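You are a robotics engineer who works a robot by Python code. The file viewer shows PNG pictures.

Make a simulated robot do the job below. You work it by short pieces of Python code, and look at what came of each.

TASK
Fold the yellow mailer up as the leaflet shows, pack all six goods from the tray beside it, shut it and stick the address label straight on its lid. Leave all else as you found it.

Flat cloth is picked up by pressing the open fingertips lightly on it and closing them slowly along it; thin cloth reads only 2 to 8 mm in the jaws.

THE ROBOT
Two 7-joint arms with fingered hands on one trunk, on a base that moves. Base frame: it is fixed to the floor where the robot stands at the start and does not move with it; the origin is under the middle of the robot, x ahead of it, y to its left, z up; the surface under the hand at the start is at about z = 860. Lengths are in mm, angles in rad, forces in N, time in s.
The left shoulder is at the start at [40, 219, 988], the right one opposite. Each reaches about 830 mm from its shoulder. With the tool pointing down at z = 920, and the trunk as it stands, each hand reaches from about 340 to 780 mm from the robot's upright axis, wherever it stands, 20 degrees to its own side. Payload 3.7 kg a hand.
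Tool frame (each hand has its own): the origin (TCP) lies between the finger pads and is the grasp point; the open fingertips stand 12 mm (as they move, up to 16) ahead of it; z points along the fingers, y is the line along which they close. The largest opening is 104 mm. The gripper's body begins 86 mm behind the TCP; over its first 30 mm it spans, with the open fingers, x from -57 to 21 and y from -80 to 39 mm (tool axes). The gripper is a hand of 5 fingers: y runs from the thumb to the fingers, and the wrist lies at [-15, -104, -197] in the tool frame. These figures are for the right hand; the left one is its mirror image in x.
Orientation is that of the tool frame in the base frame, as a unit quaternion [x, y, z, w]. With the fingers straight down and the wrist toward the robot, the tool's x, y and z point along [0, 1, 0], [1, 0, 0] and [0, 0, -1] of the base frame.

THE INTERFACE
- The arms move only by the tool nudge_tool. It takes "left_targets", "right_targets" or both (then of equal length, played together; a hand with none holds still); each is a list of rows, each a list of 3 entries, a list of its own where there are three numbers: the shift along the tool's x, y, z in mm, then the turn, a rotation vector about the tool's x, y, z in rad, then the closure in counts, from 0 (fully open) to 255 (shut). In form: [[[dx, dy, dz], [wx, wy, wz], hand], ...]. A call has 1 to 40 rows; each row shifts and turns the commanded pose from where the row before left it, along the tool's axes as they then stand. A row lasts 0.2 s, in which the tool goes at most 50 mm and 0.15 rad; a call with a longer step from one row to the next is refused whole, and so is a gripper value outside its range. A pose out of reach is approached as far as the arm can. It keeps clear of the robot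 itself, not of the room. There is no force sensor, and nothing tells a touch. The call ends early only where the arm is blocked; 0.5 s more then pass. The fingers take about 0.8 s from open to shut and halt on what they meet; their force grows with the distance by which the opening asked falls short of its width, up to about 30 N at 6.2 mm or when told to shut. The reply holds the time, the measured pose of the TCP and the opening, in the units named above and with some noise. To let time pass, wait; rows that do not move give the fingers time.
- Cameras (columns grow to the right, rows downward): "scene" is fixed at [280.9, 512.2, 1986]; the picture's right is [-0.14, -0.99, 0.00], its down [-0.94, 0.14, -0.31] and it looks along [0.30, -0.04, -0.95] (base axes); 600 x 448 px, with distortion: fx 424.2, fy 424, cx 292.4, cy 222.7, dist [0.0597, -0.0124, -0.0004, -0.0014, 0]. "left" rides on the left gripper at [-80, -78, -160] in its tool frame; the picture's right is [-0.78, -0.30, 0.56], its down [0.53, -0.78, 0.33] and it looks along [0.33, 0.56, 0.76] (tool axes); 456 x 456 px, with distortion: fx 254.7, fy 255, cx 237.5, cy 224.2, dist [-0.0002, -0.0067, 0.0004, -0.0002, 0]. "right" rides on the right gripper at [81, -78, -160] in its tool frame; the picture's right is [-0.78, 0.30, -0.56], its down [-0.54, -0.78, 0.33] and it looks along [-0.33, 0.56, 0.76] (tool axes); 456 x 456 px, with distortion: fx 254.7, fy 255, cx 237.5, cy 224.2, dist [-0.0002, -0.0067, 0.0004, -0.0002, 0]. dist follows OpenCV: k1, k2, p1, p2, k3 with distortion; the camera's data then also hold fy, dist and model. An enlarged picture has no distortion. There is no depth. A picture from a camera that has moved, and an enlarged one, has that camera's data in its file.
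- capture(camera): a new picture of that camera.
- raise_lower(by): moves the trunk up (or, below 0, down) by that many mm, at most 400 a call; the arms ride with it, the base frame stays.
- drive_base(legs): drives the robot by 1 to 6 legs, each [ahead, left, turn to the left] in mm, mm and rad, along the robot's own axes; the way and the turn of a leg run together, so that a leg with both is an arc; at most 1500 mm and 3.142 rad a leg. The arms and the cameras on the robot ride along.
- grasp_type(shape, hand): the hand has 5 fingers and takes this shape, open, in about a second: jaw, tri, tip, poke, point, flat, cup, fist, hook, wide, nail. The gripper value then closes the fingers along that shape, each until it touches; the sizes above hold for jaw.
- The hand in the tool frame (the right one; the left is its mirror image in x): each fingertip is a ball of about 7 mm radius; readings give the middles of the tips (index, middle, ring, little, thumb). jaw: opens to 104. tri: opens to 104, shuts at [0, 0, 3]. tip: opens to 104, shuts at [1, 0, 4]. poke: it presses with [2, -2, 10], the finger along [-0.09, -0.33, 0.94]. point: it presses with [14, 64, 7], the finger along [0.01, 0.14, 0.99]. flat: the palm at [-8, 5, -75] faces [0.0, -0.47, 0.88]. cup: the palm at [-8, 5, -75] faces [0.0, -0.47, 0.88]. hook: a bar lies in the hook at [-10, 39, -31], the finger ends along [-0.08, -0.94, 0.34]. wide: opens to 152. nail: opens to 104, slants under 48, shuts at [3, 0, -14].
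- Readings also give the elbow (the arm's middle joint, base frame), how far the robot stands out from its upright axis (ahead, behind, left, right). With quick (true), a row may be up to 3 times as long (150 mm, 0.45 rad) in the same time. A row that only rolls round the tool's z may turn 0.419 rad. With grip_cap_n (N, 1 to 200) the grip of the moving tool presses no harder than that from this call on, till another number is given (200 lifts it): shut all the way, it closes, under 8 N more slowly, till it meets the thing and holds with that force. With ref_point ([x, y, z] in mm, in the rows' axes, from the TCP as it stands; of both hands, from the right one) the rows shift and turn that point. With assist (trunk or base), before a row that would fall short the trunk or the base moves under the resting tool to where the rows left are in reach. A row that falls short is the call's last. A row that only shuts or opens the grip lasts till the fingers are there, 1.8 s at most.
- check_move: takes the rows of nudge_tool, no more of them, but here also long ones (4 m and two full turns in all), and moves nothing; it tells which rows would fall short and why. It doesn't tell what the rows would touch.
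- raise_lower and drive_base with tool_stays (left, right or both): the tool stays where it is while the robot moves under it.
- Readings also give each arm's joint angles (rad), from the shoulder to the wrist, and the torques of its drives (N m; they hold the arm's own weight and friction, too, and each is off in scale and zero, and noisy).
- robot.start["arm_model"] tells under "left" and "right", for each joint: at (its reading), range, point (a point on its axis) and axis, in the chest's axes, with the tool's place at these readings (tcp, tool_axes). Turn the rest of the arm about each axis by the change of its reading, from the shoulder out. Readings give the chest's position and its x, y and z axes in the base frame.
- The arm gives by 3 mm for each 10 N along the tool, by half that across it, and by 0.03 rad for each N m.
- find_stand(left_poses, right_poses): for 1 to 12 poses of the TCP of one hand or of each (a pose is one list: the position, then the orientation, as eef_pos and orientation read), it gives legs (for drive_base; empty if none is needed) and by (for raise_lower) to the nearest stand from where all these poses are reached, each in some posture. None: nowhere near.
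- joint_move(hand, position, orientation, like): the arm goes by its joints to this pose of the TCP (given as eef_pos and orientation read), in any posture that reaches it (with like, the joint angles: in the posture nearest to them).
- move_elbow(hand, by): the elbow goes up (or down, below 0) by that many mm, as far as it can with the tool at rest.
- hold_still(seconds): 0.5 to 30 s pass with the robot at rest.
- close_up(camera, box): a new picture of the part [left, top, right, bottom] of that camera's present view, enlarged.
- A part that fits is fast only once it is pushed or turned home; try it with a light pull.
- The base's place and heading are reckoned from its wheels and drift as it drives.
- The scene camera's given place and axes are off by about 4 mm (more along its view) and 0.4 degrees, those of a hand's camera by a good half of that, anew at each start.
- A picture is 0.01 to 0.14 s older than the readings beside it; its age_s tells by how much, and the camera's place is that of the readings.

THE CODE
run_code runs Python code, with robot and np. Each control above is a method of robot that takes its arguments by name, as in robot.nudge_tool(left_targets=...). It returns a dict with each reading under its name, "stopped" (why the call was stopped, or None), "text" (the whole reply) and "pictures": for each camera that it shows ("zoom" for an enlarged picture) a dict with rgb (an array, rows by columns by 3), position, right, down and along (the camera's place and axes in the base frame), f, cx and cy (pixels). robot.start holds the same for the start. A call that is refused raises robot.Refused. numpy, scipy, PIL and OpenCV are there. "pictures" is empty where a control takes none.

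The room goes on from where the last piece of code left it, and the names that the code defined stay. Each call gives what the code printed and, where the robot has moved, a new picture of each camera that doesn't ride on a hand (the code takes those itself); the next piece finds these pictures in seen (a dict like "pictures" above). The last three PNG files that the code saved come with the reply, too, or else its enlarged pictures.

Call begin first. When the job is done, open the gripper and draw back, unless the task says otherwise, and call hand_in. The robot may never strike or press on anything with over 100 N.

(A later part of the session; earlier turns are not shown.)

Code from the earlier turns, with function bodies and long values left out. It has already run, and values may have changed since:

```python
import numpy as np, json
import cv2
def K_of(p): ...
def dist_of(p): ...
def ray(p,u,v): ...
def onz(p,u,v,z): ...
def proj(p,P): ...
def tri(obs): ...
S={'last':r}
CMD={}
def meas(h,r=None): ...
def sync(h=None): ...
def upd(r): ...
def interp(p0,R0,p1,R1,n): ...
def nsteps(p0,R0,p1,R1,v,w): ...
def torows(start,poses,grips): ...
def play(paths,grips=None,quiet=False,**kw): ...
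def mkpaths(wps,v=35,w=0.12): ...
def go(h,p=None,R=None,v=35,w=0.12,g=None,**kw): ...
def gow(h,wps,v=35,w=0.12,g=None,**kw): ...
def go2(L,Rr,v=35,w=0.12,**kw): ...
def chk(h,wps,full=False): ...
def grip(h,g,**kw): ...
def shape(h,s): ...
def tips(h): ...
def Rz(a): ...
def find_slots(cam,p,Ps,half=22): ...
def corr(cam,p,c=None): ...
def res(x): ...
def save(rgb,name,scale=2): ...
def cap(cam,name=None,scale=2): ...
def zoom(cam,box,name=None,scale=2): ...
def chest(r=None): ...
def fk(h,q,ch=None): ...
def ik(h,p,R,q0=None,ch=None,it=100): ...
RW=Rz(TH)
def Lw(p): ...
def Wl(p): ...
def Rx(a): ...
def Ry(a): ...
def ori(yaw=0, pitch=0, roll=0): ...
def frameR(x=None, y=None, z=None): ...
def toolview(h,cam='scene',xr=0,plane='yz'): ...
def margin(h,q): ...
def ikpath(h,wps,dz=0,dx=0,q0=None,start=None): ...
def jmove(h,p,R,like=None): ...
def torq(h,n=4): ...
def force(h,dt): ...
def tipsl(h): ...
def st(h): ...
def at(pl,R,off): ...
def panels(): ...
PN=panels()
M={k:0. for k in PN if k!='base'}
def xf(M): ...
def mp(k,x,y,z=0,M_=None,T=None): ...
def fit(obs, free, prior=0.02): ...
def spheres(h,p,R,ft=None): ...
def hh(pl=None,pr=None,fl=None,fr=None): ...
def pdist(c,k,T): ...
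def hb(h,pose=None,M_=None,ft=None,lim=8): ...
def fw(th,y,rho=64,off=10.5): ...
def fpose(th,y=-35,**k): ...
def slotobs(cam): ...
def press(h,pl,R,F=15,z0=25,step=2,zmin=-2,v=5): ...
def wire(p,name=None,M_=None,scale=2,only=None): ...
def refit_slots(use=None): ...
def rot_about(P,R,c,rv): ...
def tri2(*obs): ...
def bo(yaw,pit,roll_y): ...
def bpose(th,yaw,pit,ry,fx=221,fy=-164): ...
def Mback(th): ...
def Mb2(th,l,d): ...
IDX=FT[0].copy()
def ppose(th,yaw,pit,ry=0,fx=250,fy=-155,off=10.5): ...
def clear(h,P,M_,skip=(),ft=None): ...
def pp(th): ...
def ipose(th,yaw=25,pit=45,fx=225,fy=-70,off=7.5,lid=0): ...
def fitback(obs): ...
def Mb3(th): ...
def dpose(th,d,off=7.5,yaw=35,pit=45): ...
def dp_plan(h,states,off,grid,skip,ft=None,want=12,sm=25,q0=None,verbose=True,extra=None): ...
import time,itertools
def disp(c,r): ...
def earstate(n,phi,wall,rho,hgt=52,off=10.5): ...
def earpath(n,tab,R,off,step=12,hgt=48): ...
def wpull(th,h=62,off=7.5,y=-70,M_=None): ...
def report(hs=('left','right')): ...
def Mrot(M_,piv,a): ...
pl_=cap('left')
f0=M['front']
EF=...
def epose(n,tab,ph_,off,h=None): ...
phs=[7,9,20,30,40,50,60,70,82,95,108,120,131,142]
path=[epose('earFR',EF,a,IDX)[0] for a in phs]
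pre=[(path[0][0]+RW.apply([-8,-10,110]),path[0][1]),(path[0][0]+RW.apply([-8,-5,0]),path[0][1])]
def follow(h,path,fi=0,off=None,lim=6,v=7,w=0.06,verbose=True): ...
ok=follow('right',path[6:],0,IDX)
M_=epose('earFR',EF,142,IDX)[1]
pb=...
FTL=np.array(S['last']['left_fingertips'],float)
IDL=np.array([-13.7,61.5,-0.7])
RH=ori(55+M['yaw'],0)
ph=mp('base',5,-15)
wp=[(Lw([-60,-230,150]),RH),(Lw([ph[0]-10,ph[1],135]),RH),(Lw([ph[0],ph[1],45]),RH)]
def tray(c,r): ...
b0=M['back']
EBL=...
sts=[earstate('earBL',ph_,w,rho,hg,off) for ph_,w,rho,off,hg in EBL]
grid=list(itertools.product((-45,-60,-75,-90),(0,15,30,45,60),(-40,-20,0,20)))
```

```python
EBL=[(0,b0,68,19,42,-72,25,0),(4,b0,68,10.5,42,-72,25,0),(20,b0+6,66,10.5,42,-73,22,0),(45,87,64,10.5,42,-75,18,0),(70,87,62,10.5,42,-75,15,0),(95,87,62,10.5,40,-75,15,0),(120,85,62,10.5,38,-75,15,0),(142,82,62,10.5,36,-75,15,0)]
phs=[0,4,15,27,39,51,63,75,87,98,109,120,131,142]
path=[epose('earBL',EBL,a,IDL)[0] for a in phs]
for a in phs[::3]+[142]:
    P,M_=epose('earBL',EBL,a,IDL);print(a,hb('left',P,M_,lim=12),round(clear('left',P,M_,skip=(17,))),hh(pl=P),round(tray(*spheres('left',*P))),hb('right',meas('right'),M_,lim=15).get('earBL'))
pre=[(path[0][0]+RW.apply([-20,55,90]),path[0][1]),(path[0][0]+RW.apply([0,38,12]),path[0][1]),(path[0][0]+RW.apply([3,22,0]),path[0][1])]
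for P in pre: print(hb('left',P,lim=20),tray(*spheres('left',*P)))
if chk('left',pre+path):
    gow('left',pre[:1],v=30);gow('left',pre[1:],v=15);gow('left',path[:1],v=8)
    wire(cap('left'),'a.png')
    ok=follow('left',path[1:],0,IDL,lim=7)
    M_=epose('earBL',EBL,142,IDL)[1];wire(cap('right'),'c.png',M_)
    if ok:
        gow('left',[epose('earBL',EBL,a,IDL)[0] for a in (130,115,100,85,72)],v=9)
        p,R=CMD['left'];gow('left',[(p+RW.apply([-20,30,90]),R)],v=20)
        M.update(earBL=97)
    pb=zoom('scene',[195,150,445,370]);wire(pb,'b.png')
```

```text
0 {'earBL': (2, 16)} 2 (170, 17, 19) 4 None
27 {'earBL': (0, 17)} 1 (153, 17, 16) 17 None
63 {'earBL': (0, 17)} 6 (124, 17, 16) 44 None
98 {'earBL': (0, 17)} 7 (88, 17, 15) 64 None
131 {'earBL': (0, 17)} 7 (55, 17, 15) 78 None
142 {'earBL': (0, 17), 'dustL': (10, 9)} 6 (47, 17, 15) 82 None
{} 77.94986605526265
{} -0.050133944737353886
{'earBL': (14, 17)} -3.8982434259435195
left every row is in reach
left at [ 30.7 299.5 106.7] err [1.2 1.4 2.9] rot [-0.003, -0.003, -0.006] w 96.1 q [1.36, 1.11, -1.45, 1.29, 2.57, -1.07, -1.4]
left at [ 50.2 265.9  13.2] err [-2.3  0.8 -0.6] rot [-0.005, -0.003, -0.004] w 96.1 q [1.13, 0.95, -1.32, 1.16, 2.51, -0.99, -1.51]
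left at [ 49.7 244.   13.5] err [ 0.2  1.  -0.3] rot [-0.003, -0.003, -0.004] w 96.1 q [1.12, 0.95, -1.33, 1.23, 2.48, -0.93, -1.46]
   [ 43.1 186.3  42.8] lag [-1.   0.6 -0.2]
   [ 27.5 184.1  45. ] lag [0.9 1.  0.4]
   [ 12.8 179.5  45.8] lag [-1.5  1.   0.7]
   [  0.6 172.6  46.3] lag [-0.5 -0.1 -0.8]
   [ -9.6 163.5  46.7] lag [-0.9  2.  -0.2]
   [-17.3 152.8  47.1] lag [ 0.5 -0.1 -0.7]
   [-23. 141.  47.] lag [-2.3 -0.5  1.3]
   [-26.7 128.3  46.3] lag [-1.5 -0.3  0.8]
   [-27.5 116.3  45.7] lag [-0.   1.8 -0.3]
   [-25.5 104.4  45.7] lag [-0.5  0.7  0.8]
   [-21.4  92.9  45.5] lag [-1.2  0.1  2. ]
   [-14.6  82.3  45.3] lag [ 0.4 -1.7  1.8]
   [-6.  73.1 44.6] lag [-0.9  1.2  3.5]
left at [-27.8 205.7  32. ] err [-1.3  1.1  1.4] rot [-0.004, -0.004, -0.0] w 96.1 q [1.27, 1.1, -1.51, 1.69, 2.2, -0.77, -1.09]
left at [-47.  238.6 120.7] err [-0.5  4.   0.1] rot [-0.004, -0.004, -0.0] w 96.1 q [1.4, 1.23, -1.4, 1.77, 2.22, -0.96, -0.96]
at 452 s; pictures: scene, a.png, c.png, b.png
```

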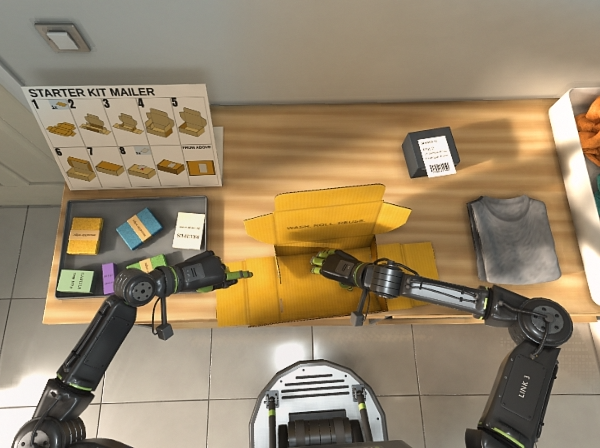

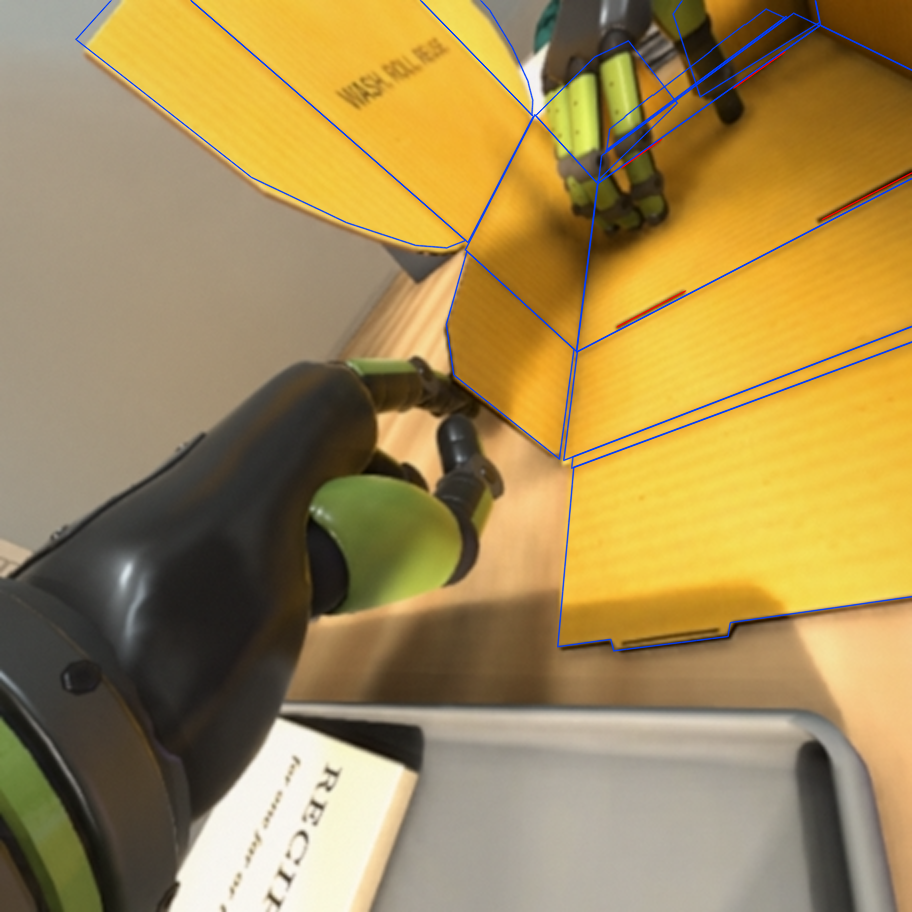

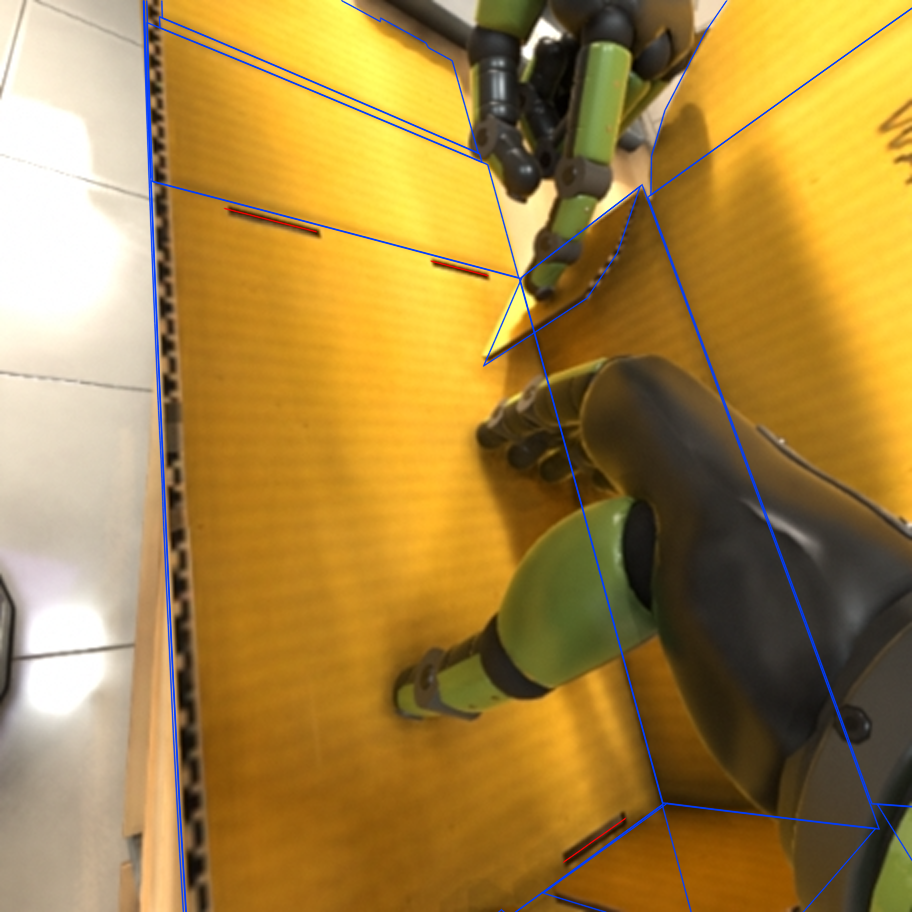

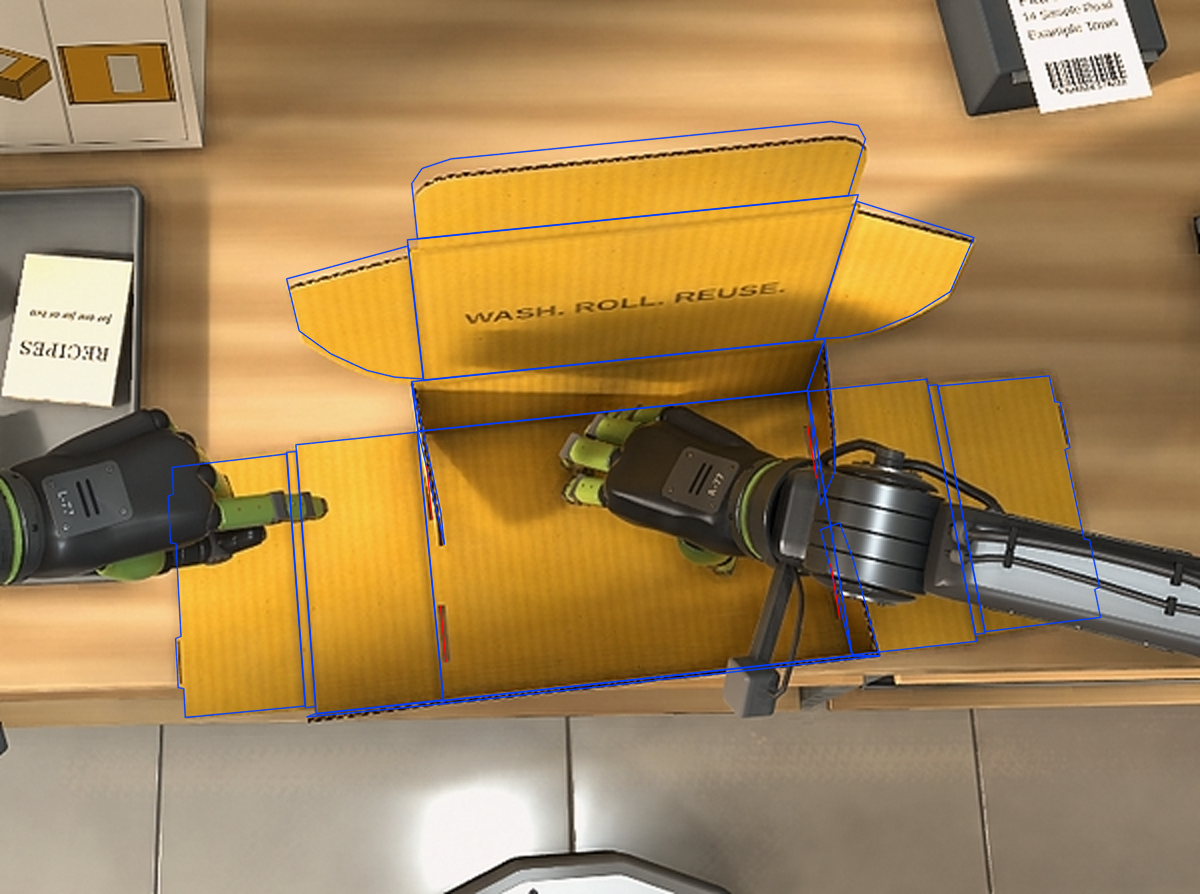

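```python
M.update(back=80.5,lid=-0.5,tuck=2,front=83.5)
f0=M['front']
EFL=[(0,f0,64,22,22,-58,8,15),(2,f0,64,10.5,22,-58,8,15),(30,f0+3,63,10.5,26,-66,10,12),(50,f0+5,62,10.5,32,-74,12,8),(70,f0+5,62,10.5,36,-80,14,4),(95,f0+3,62,10.5,38,-86,15,0),(120,f0+1,62,10.5,38,-90,15,0),(142,f0-2,62,10.5,38,-92,15,0)]
phs=[0,2,12,22,32,42,52,62,72,83,95,108,120,131,143]
path=[epose('earFL',EFL,a,IDL)[0] for a in phs]
for a in phs[::3]+[142]:
    P,M_=epose('earFL',EFL,a,IDL);print(a,hb('left',P,M_,lim=12),round(clear('left',P,M_,skip=(17,))),hh(pl=P),round(tray(*spheres('left',*P))))
pre=[(path[0][0]+RW.apply([-8,10,110]),path[0][1]),(path[0][0]+RW.apply([-8,5,0]),path[0][1])]
print([np.round(q,2).tolist() for q,e,w in ikpath('left',pre+path[::4])])
if chk('left',pre+path):
    gow('left',pre[:1],v=25);gow('left',pre[1:],v=15)
    gow('left',path[:5],v=7)
    M_=epose('earFL',EFL,32,IDL)[1]
    wire(cap('left'),'a.png',M_);wire(cap('right'),'c.png',M_);wire(zoom('scene',[195,150,445,370]),'b.png',M_)
```

```text
0 {'earFL': (10, 17)} 13 (200, 17, 16) 105
22 {'earFL': (-1, 17)} 4 (177, 17, 16) 66
52 {'earFL': (-1, 17)} 5 (149, 17, 16) 50
83 {'earFL': (-1, 17)} 6 (116, 17, 15) 59
120 {'earFL': (-1, 17)} 7 (84, 17, 15) 75
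142 {'earFL': (0, 17)} 8 (80, 17, 15) 87
[[1.26, 1.83, -1.41, 2.48, 1.82, -0.51, -0.61], [1.2, 1.68, -1.87, 2.47, 0.64, -0.22, 0.18], [1.23, 1.65, -1.88, 2.46, 0.61, -0.24, 0.24], [1.22, 1.49, -1.67, 2.23, 1.68, -0.36, -0.73], [1.28, 1.23, -1.58, 1.91, 2.16, -0.69, -1.14], [1.31, 1.02, -1.57, 1.78, 2.22, -0.83, -1.16]]
left left hand would fall short: row 1, 2 (row 1: joint 4 at its end (1 is at the shoulder); short by 17.0 mm and 0.052 rad; another posture of the arm reaches the last pose; with assist the robot looks for a place from which the rows are in reach)
at 452 s; pictures: scene
```

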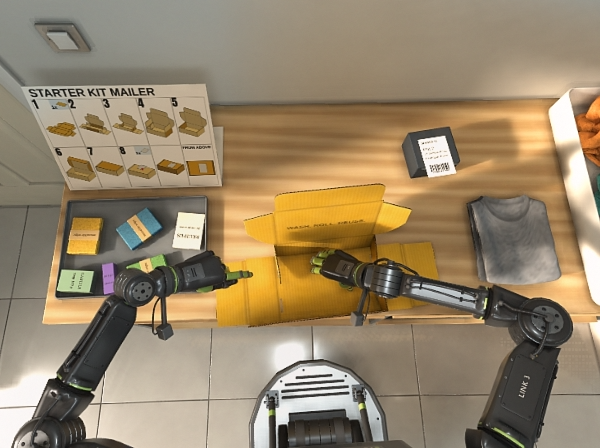

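```python
EFL=[(0,f0,66,22,22,-80,15,12),(2,f0,66,10.5,22,-80,15,12),(30,f0+3,63,10.5,26,-80,15,10),(50,f0+5,62,10.5,32,-82,15,8),(70,f0+5,62,10.5,36,-84,15,4),(95,f0+3,62,10.5,38,-86,15,0),(120,f0+1,62,10.5,38,-90,15,0),(142,f0-2,62,10.5,38,-92,15,0)]
path=[epose('earFL',EFL,a,IDL)[0] for a in phs]
for a in phs[:6]:
    P,M_=epose('earFL',EFL,a,IDL);print(a,hb('left',P,M_,lim=12),round(clear('left',P,M_,skip=(17,))),round(tray(*spheres('left',*P))))
pre=[(path[0][0]+RW.apply([-4,30,95]),path[0][1]),(path[0][0]+RW.apply([-6,15,0]),path[0][1])]
print([np.round(q,2).tolist() for q,e,w in ikpath('left',pre+path[::4])])
if chk('left',pre+path):
    gow('left',pre[:1],v=25);gow('left',pre[1:],v=15)
    gow('left',path[:5],v=7)
    M_=epose('earFL',EFL,32,IDL)[1]
    wire(cap('left'),'a.png',M_);wire(cap('right'),'c.png',M_);wire(zoom('scene',[195,150,445,370]),'b.png',M_)
```

```text
0 {'earFL': (10, 17)} 11 79
2 {'earFL': (-1, 17)} -1 67
12 {'earFL': (-1, 17)} 1 57
22 {'earFL': (-1, 17)} 2 49
32 {'earFL': (-1, 17)} 3 45
42 {'earFL': (-1, 17)} 4 45
[[1.27, 1.69, -1.44, 2.22, 2.33, -0.77, -1.35], [1.13, 1.58, -1.64, 2.16, 2.34, -0.52, -1.6], [1.13, 1.53, -1.63, 2.17, 2.26, -0.49, -1.51], [1.19, 1.4, -1.58, 2.02, 2.24, -0.59, -1.38], [1.26, 1.2, -1.55, 1.85, 2.23, -0.76, -1.24], [1.3, 1.02, -1.56, 1.78, 2.22, -0.83, -1.16]]
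left every row is in reach
left at [-172.4  268.   101.3] err [-2.2  2.9 -0. ] rot [-0.004, 0.0, -0.005] w 96.1 q [1.24, 1.7, -1.41, 2.22, 2.35, -0.77, -1.37]
left at [-172.   251.7    8.5] err [0.2 1.5 2.2] rot [-0.004, 0.0, -0.005] w 96.1 q [1.08, 1.58, -1.58, 2.15, 2.35, -0.53, -1.61]
left at [-119.3  232.7   15.6] err [-0.2  2.5  0.9] rot [-0.004, -0.002, -0.002] w 0.0 q [1.11, 1.4, -1.51, 2.01, 2.24, -0.6, -1.4]
at 459 s; pictures: scene, a.png, c.png, b.png
```

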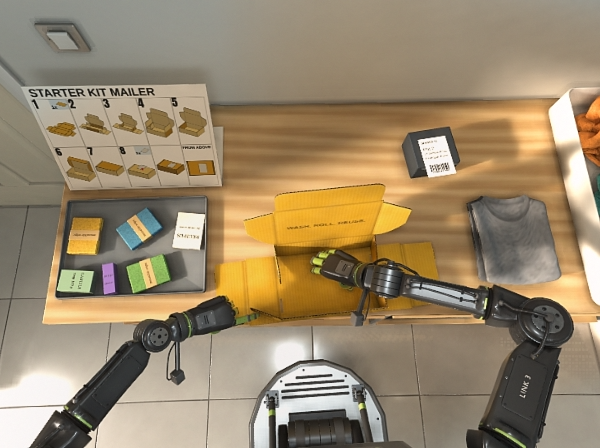

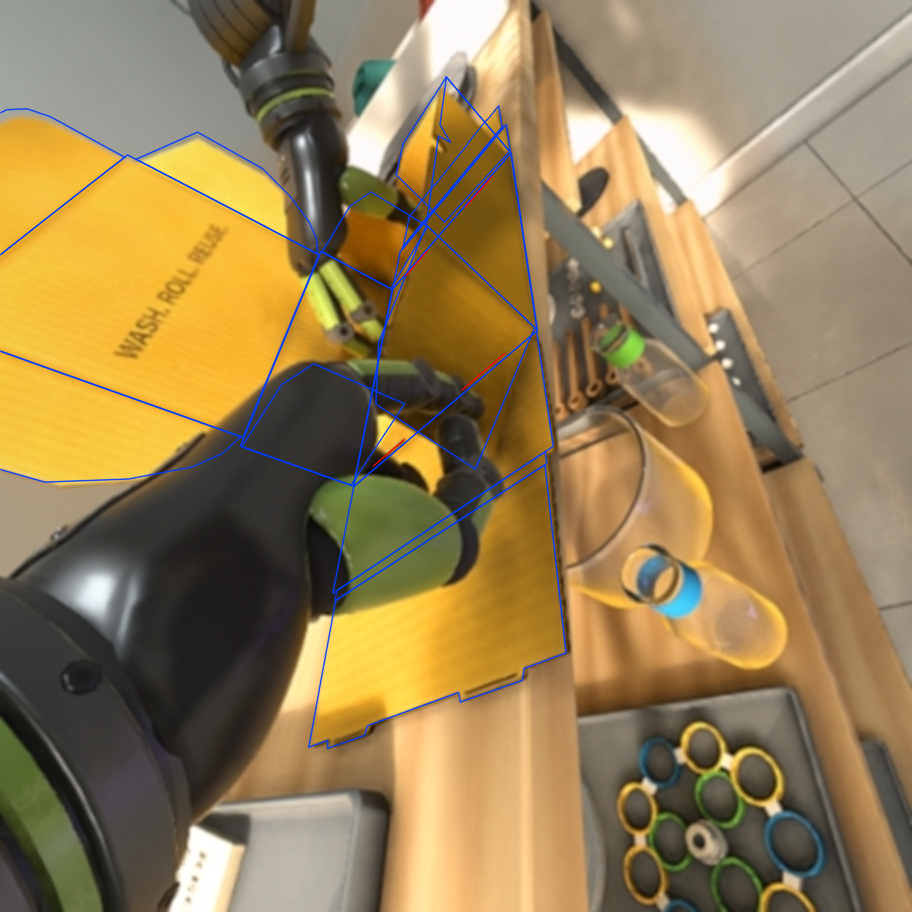

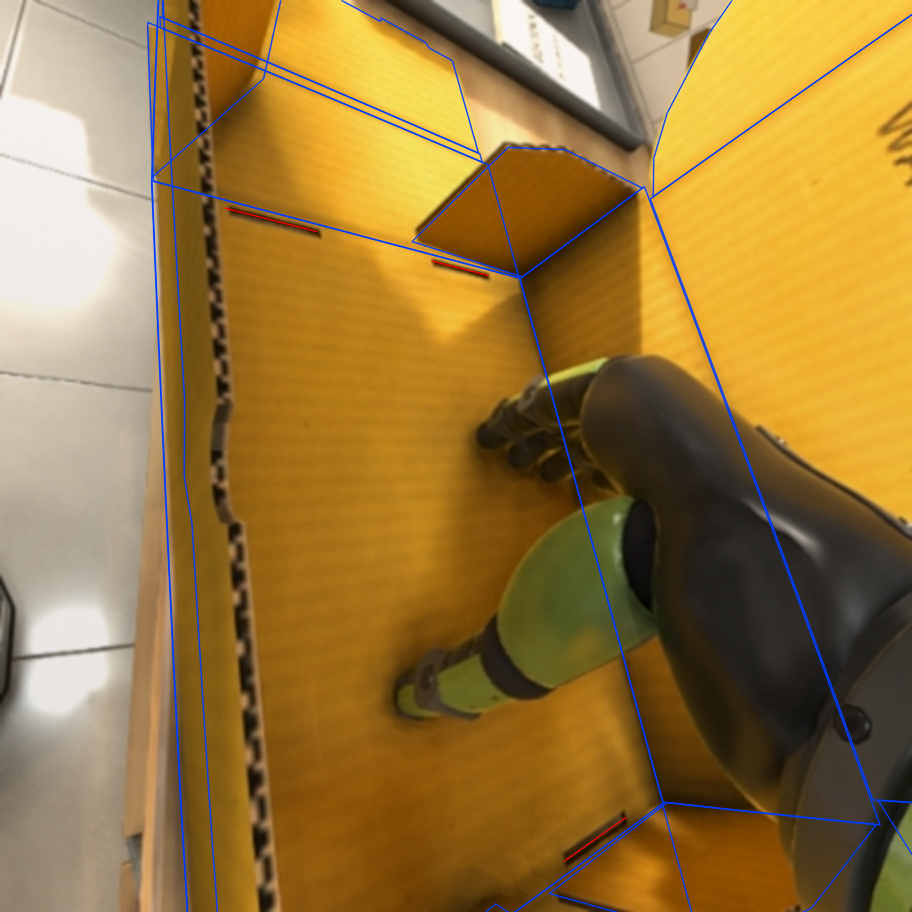

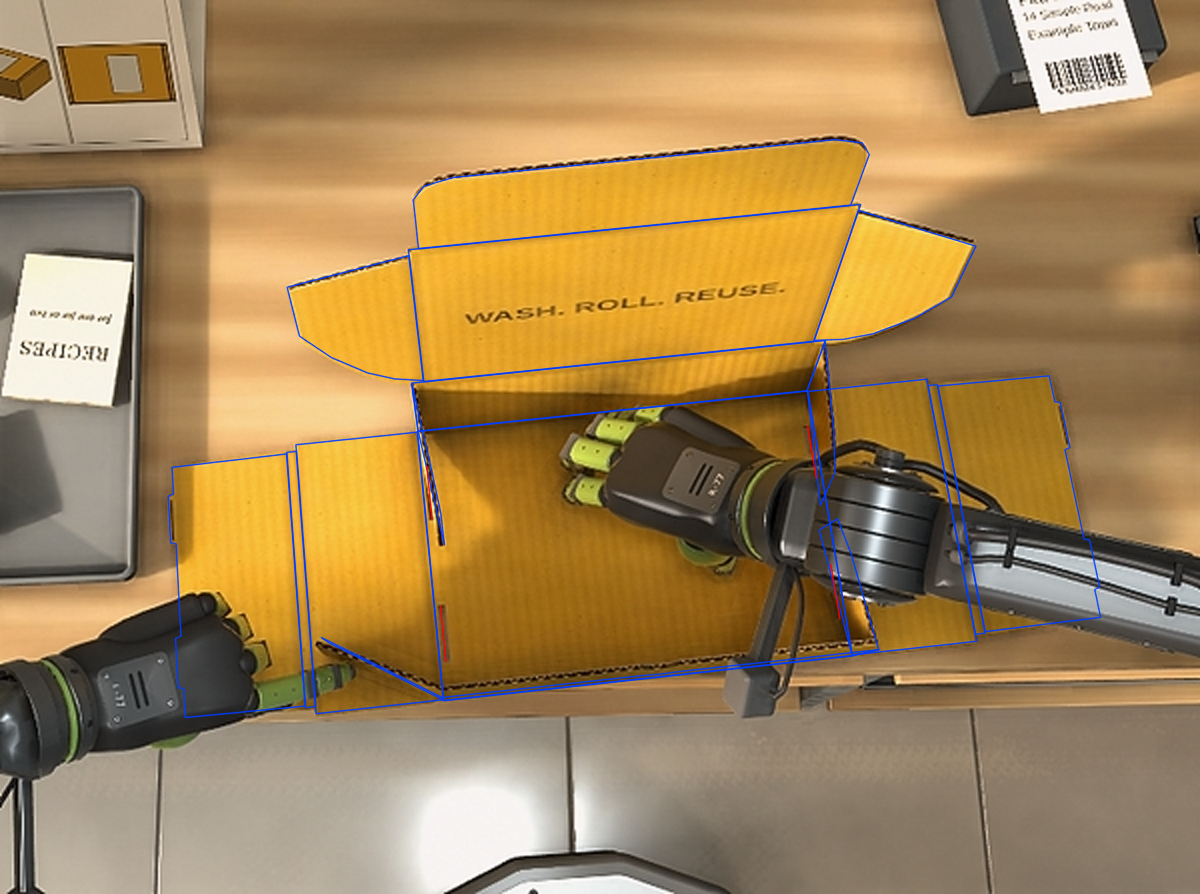

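```python
ok=follow('left',path[5:],0,IDL,lim=7)
M_=epose('earFL',EFL,142,IDL)[1];wire(cap('right'),'c.png',M_)
if ok:
    gow('left',[epose('earFL',EFL,a,IDL)[0] for a in (130,115,100,85,72)],v=9)
    p,R=CMD['left'];gow('left',[(p+RW.apply([0,20,90]),R)],v=20)
    M.update(earFL=96,front=85)
    pb=zoom('scene',[195,150,445,370]);wire(pb,'b.png');pl_=cap('left');wire(pl_,'a.png')
```

```text
[-112.5  164.2   33.4] lag [-1.3  1.3  2.1]
   [-103.4  157.7   36. ] lag [0.3 2.7 0.5]
   [-95.7 149.9  38.2] lag [-1.9  1.4  1. ]
   [-89.5 141.   40.3] lag [-1.3  0.4  1.7]
   [-85.1 130.   42.2] lag [-1.   1.7  0.7]
   [-82.8 117.1  44.3] lag [-0.4  1.7  0.7]
   [-83.4 102.9  45.3] lag [-1.   1.5  1.6]
   [-86.8  90.   46. ] lag [ 0.5 -0.4  0.4]
   [-92.7  78.9  46.8] lag [0.2 2.1 0.8]
   [-101.3   68.    46.8] lag [1.8 4.6 1. ]
left at [-85. 203.  25.] err [-1.4  1.4  0.8] rot [-0.004, -0.004, -0.004] w 0.0 q [1.16, 1.2, -1.45, 1.85, 2.2, -0.78, -1.24]
left at [-85.6 223.7 114.8] err [-2.1  2.1  0.6] rot [-0.004, -0.006, -0.004] w 0.0 q [1.31, 1.28, -1.36, 1.89, 2.24, -0.96, -1.12]
at 472 s; pictures: scene, c.png, b.png, a.png
```

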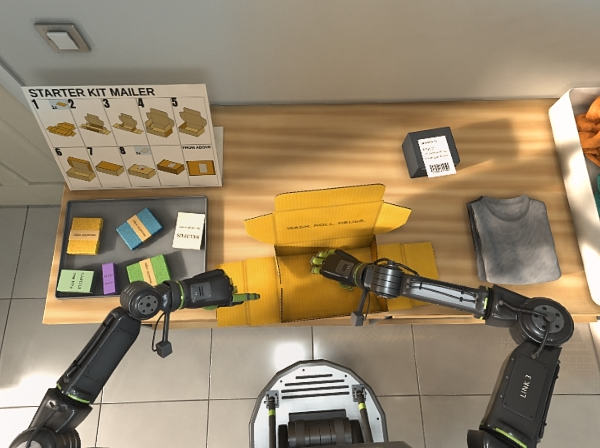

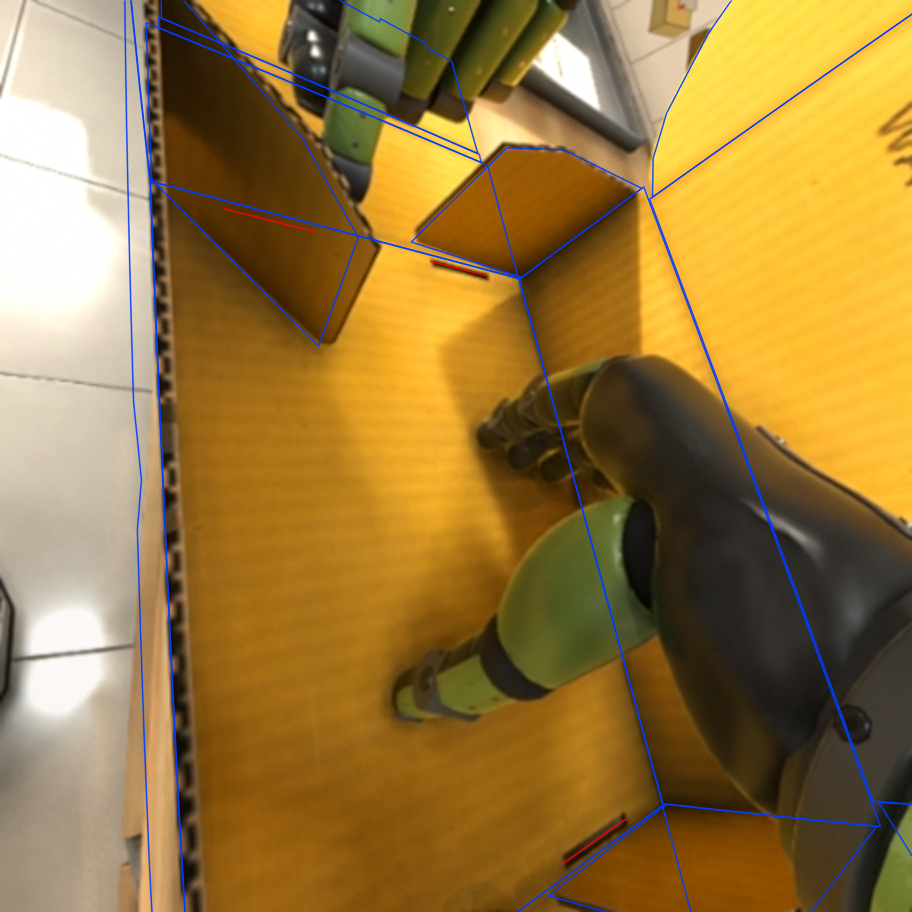

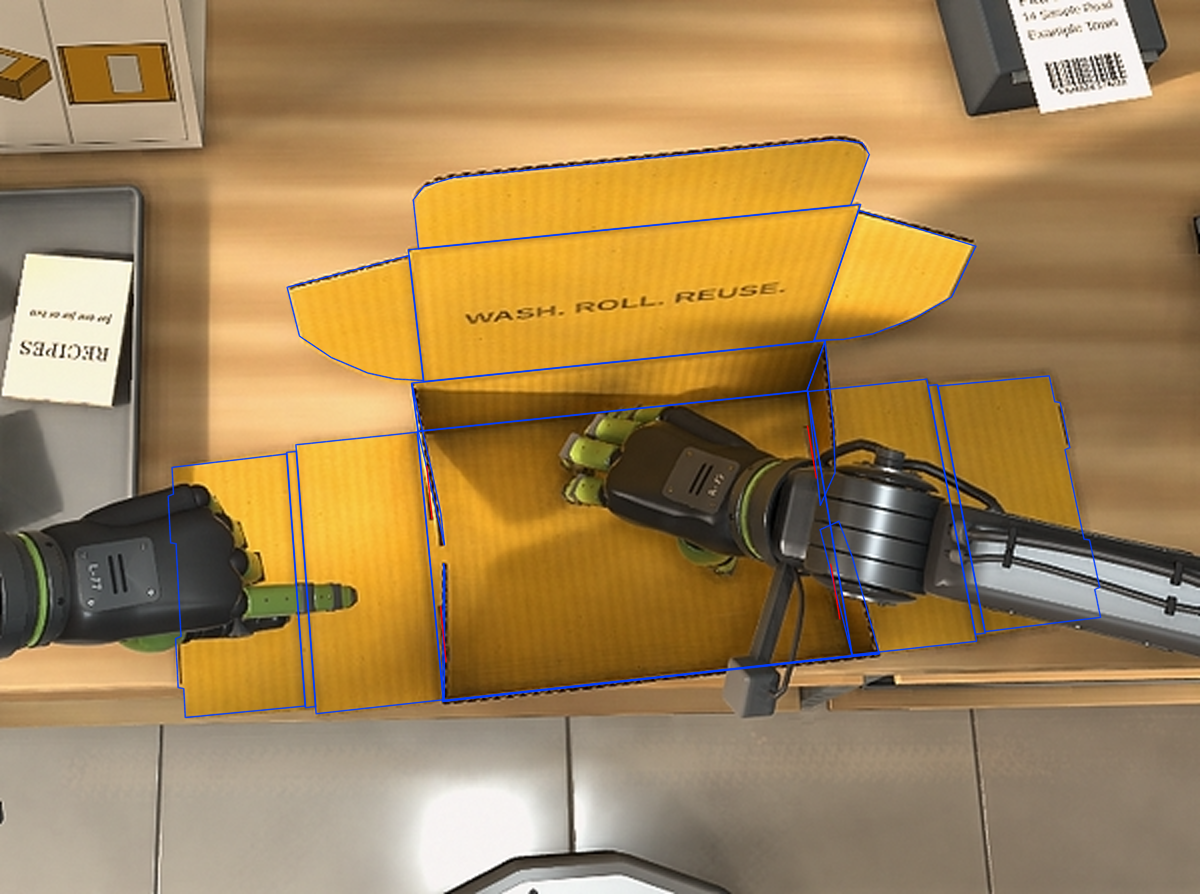

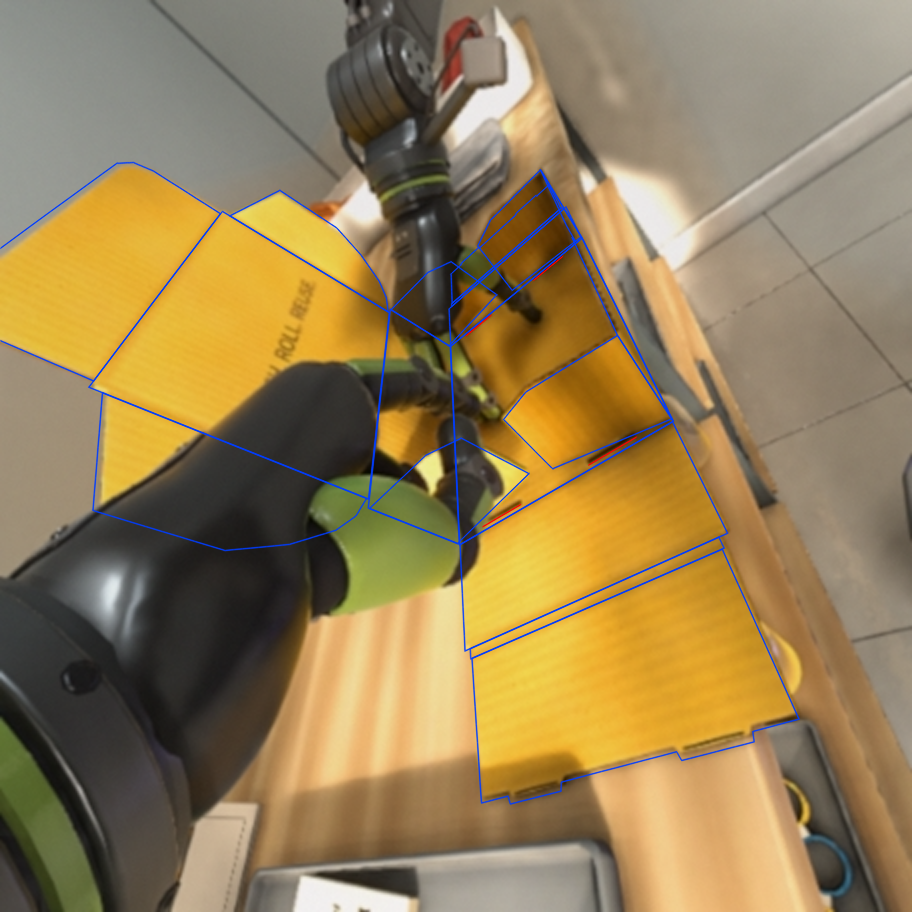

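```python
for s,n in((1,'L'),(-1,'R')):
    m=lambda pts:[(x,s*y) for x,y in pts]
    PN['side'+n]=('base',(0,s*133.8),(s,0),m([(-87.5,133.8),(-87.5,212.6),(87.5,212.6),(87.5,133.8)]))
    PN['strip'+n]=('side'+n,(0,s*212.6),(s,0),m([(-83,212.6),(-83,219),(83,219),(83,212.6)]))
PN['base']=(None,None,None,[(-88,-133.8),(88,-133.8),(88,133.8),(-88,133.8)])
M['z']=1.3
def pdist(c,k,T):
    R,t=T[k];q=(c-t)@R;poly=np.array(PN[k][3],np.float32)
    d2=np.array([max(0,-cv2.pointPolygonTest(poly,(float(a),float(b)),True)) for a,b in q[:,:2]])
    return np.hypot(d2,np.maximum(np.abs(q[:,2])-1.5,0))
def lp(th,fy=176,off=9): return at(mp('dustL',262,fy,-off,M_=dict(M,back=th)),bo(-68,55,-15),IDL)
wp=[(lp(80.5,230,22)[0]+RW.apply([-90,30,0]),lp(80)[1]),lp(80.5,230,22),lp(80.5,176,22)]
for P in wp: print(hb('left',P,lim=25))
if chk('left',wp+[lp(89)]):
    gow('left',wp[:2],v=25);gow('left',wp[2:],v=12);gow('left',[lp(81),lp(88.5)],v=5)
    gow('left',[lp(84,176,16),lp(84,235,16)],v=12)
    M.update(back=87)
    pb=zoom('scene',[195,150,445,370]);wire(pb,'b.png');pl_=cap('left');wire(pl_,'a.png');pr_=cap('right');wire(pr_,'c.png')
```

```text
{}
{}
{'dustL': (7, 16)}
left every row is in reach
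left at [ 64.1 256.5 120.6] err [-2.4  1.7  0.9] rot [-0.002, -0.002, -0.002] w 0.0 q [0.8, 0.86, -0.65, 1.14, 2.51, -1.12, -1.25]
left at [ 66.7 201.7 120.7] err [-1.3  0.9  0.9] rot [-0.002, -0.002, -0.002] w 0.0 q [0.78, 0.81, -0.67, 1.27, 2.44, -0.97, -1.19]
left at [ 30.5 199.9 127.5] err [-0.7  0.5  1.6] rot [-0.002, -0.002, -0.002] w 0.0 q [0.67, 0.91, -0.62, 1.47, 2.46, -0.89, -1.15]
left at [ 49.4 259.8 123.1] err [-0.7  0.6 -0.2] rot [-0.002, -0.003, -0.003] w 0.0 q [0.74, 0.89, -0.59, 1.22, 2.5, -1.1, -1.23]
at 480 s; pictures: scene, b.png, a.png, c.png
```

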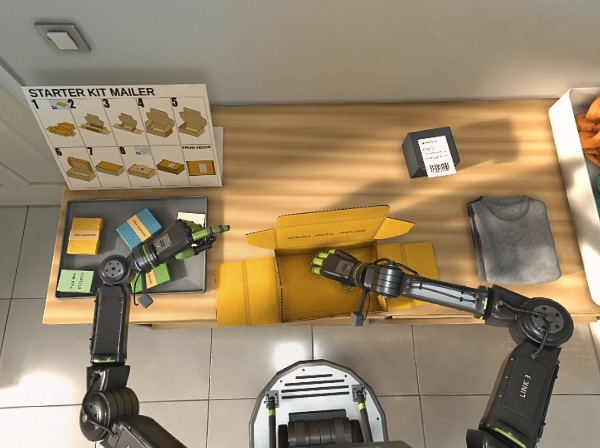

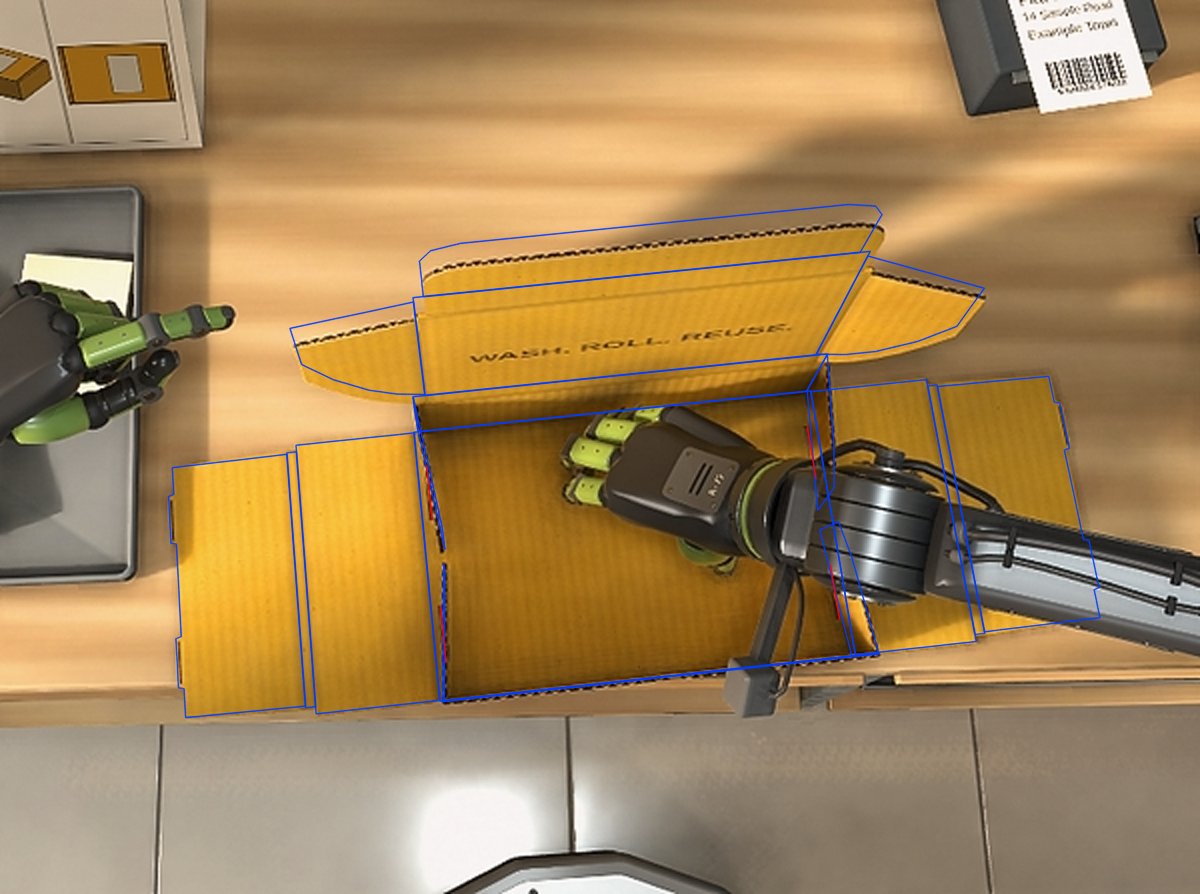

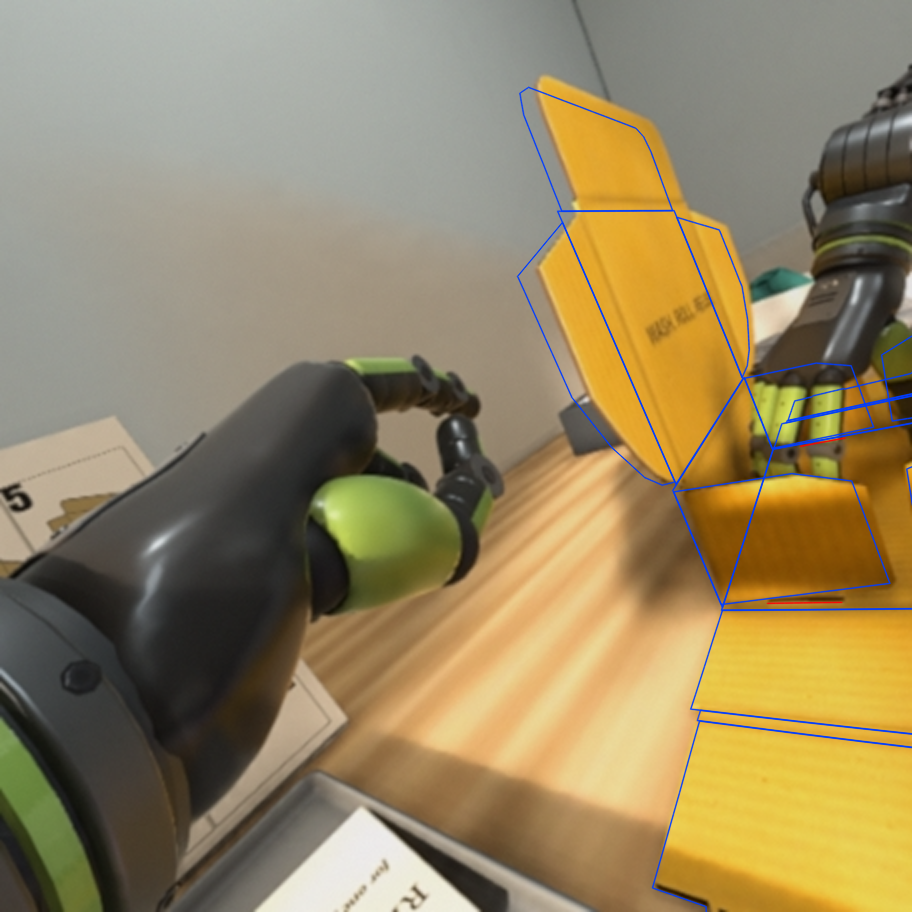

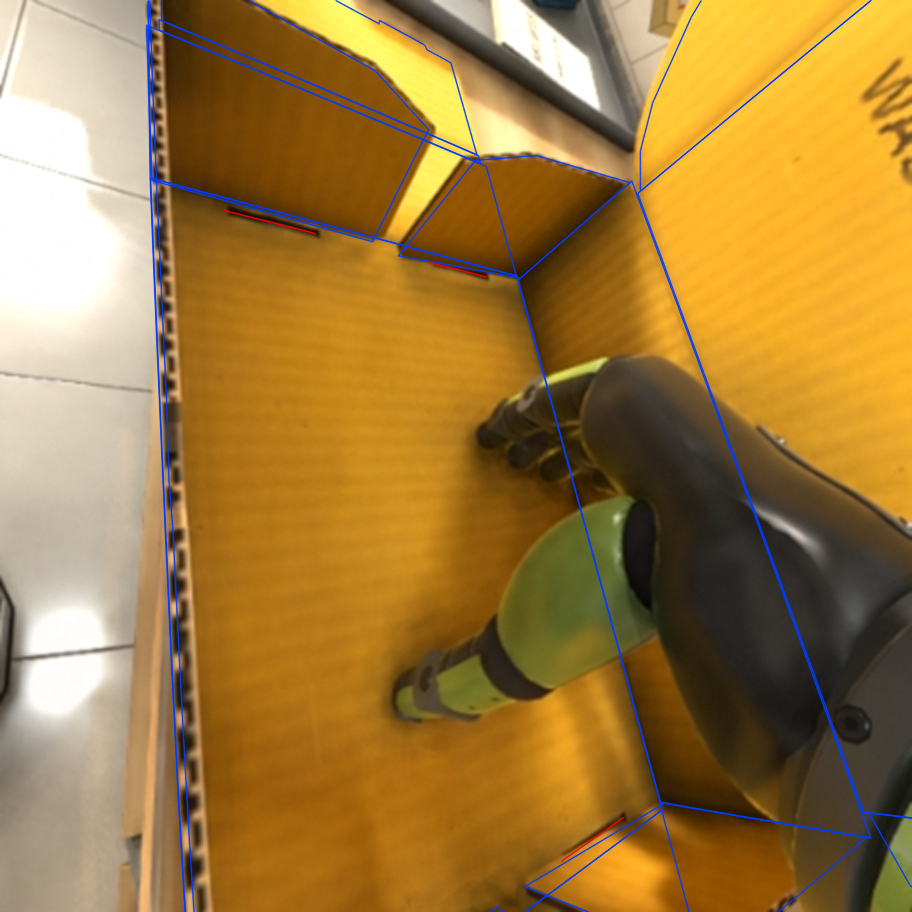

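```python
M.update(back=88,lid=0.3,dustL=0,tuck=1,front=86)
go('right',Lw([ph[0],ph[1],35]),v=10,quiet=True)
RH=ori(60+M['yaw'],0);ph=mp('base',5,-52)
go('right',Lw([ph[0],ph[1],35]),RH,v=15,g=60,quiet=True)
print(hb('right',(Lw([ph[0],ph[1],12]),RH),lim=20))
press('right',ph[:2],RH,20,z0=22)
gow('left',[(Lw([-110,290,130]),ori(-70,24))],v=25)
shape('left','nail');grip('left',150,quiet=True);upd(robot.hold_still(seconds=0.5));THL=np.array(S['last']['left_fingertips'][4],float);print(THL)
Rk=ori(-70,24)
c0=mp('innerL',-76,282);print(c0,mp('innerL',-81,295))
wp=[at(c0+[-14,38,50],Rk,THL),at([c0[0]-10,c0[1]+34,-10],Rk,THL)]
for P in wp: print(hb('left',P,lim=20),tray(*spheres('left',*P)))
if chk('left',wp):
    gow('left',wp[:1],v=20);gow('left',wp[1:],v=10);st('left')
    pl_=cap('left');wire(pl_,'a.png');pb=zoom('scene',[170,250,290,350]);wire(pb,'b.png')
```

```text
{'base': (-2, 21), 'back': (14, 29), 'earFR': (17, 32), 'table': (1, 21)}
press right z 2 F [  4.9   5.4 -22.1]
right tcp [-40.3 -67.1  14.2] cmd [-41.7 -69.3   2. ] rot [0.012, -0.013, -0.001] w 77.6 tips [[-24, -22, 11], [-10, -33, 11], [6, -37, 14], [18, -45, 28], [-63, -109, 11]]
left at [-112.6  293.9  129.1] err [-2.6  3.9 -0.9] rot [-0.004, -0.001, -0.005] w 0.0 q [0.41, 1.52, -0.52, 1.89, 2.5, -0.93, -1.29]
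left nail [[-1.3, 58.0, 1.5], [8.1, -4.5, -48.2], [24.9, -7.2, -56.0], [35.7, -9.3, -62.1], [-1.5, -55.9, 2.6]] None
[ -0.7 -29.4 -15.2]
[-137.5  260.8    1.3] [-143.1  273.6    1.3]
{} 54.116959189329215
{'innerL': (3, 17), 'table': (-18, 33)} 29.56198291106797
left every row is in reach
left at [-141.4  269.6   51.9] err [-1.8  1.6  2.5] rot [-0.006, -0.002, -0.005] w 42.9 q [0.24, 1.52, -0.63, 1.97, 2.56, -0.73, -1.52]
left at [-135.7  264.5   -9.8] err [-0.1  0.5  2.1] rot [-0.004, 0.001, -0.006] w 42.9 q [0.2, 1.38, -0.67, 1.87, 2.46, -0.72, -1.58]
left tcp [-135.7  264.5   -9.8] cmd [-135.6  264.   -11.9] rot [-0.004, 0.001, -0.006] w 42.9 tips [[-129, 244, 15], [-135, 289, 31], [-122, 301, 38], [-113, 308, 43], [-147, 295, -8]]
at 498 s; pictures: scene, a.png, b.png
```

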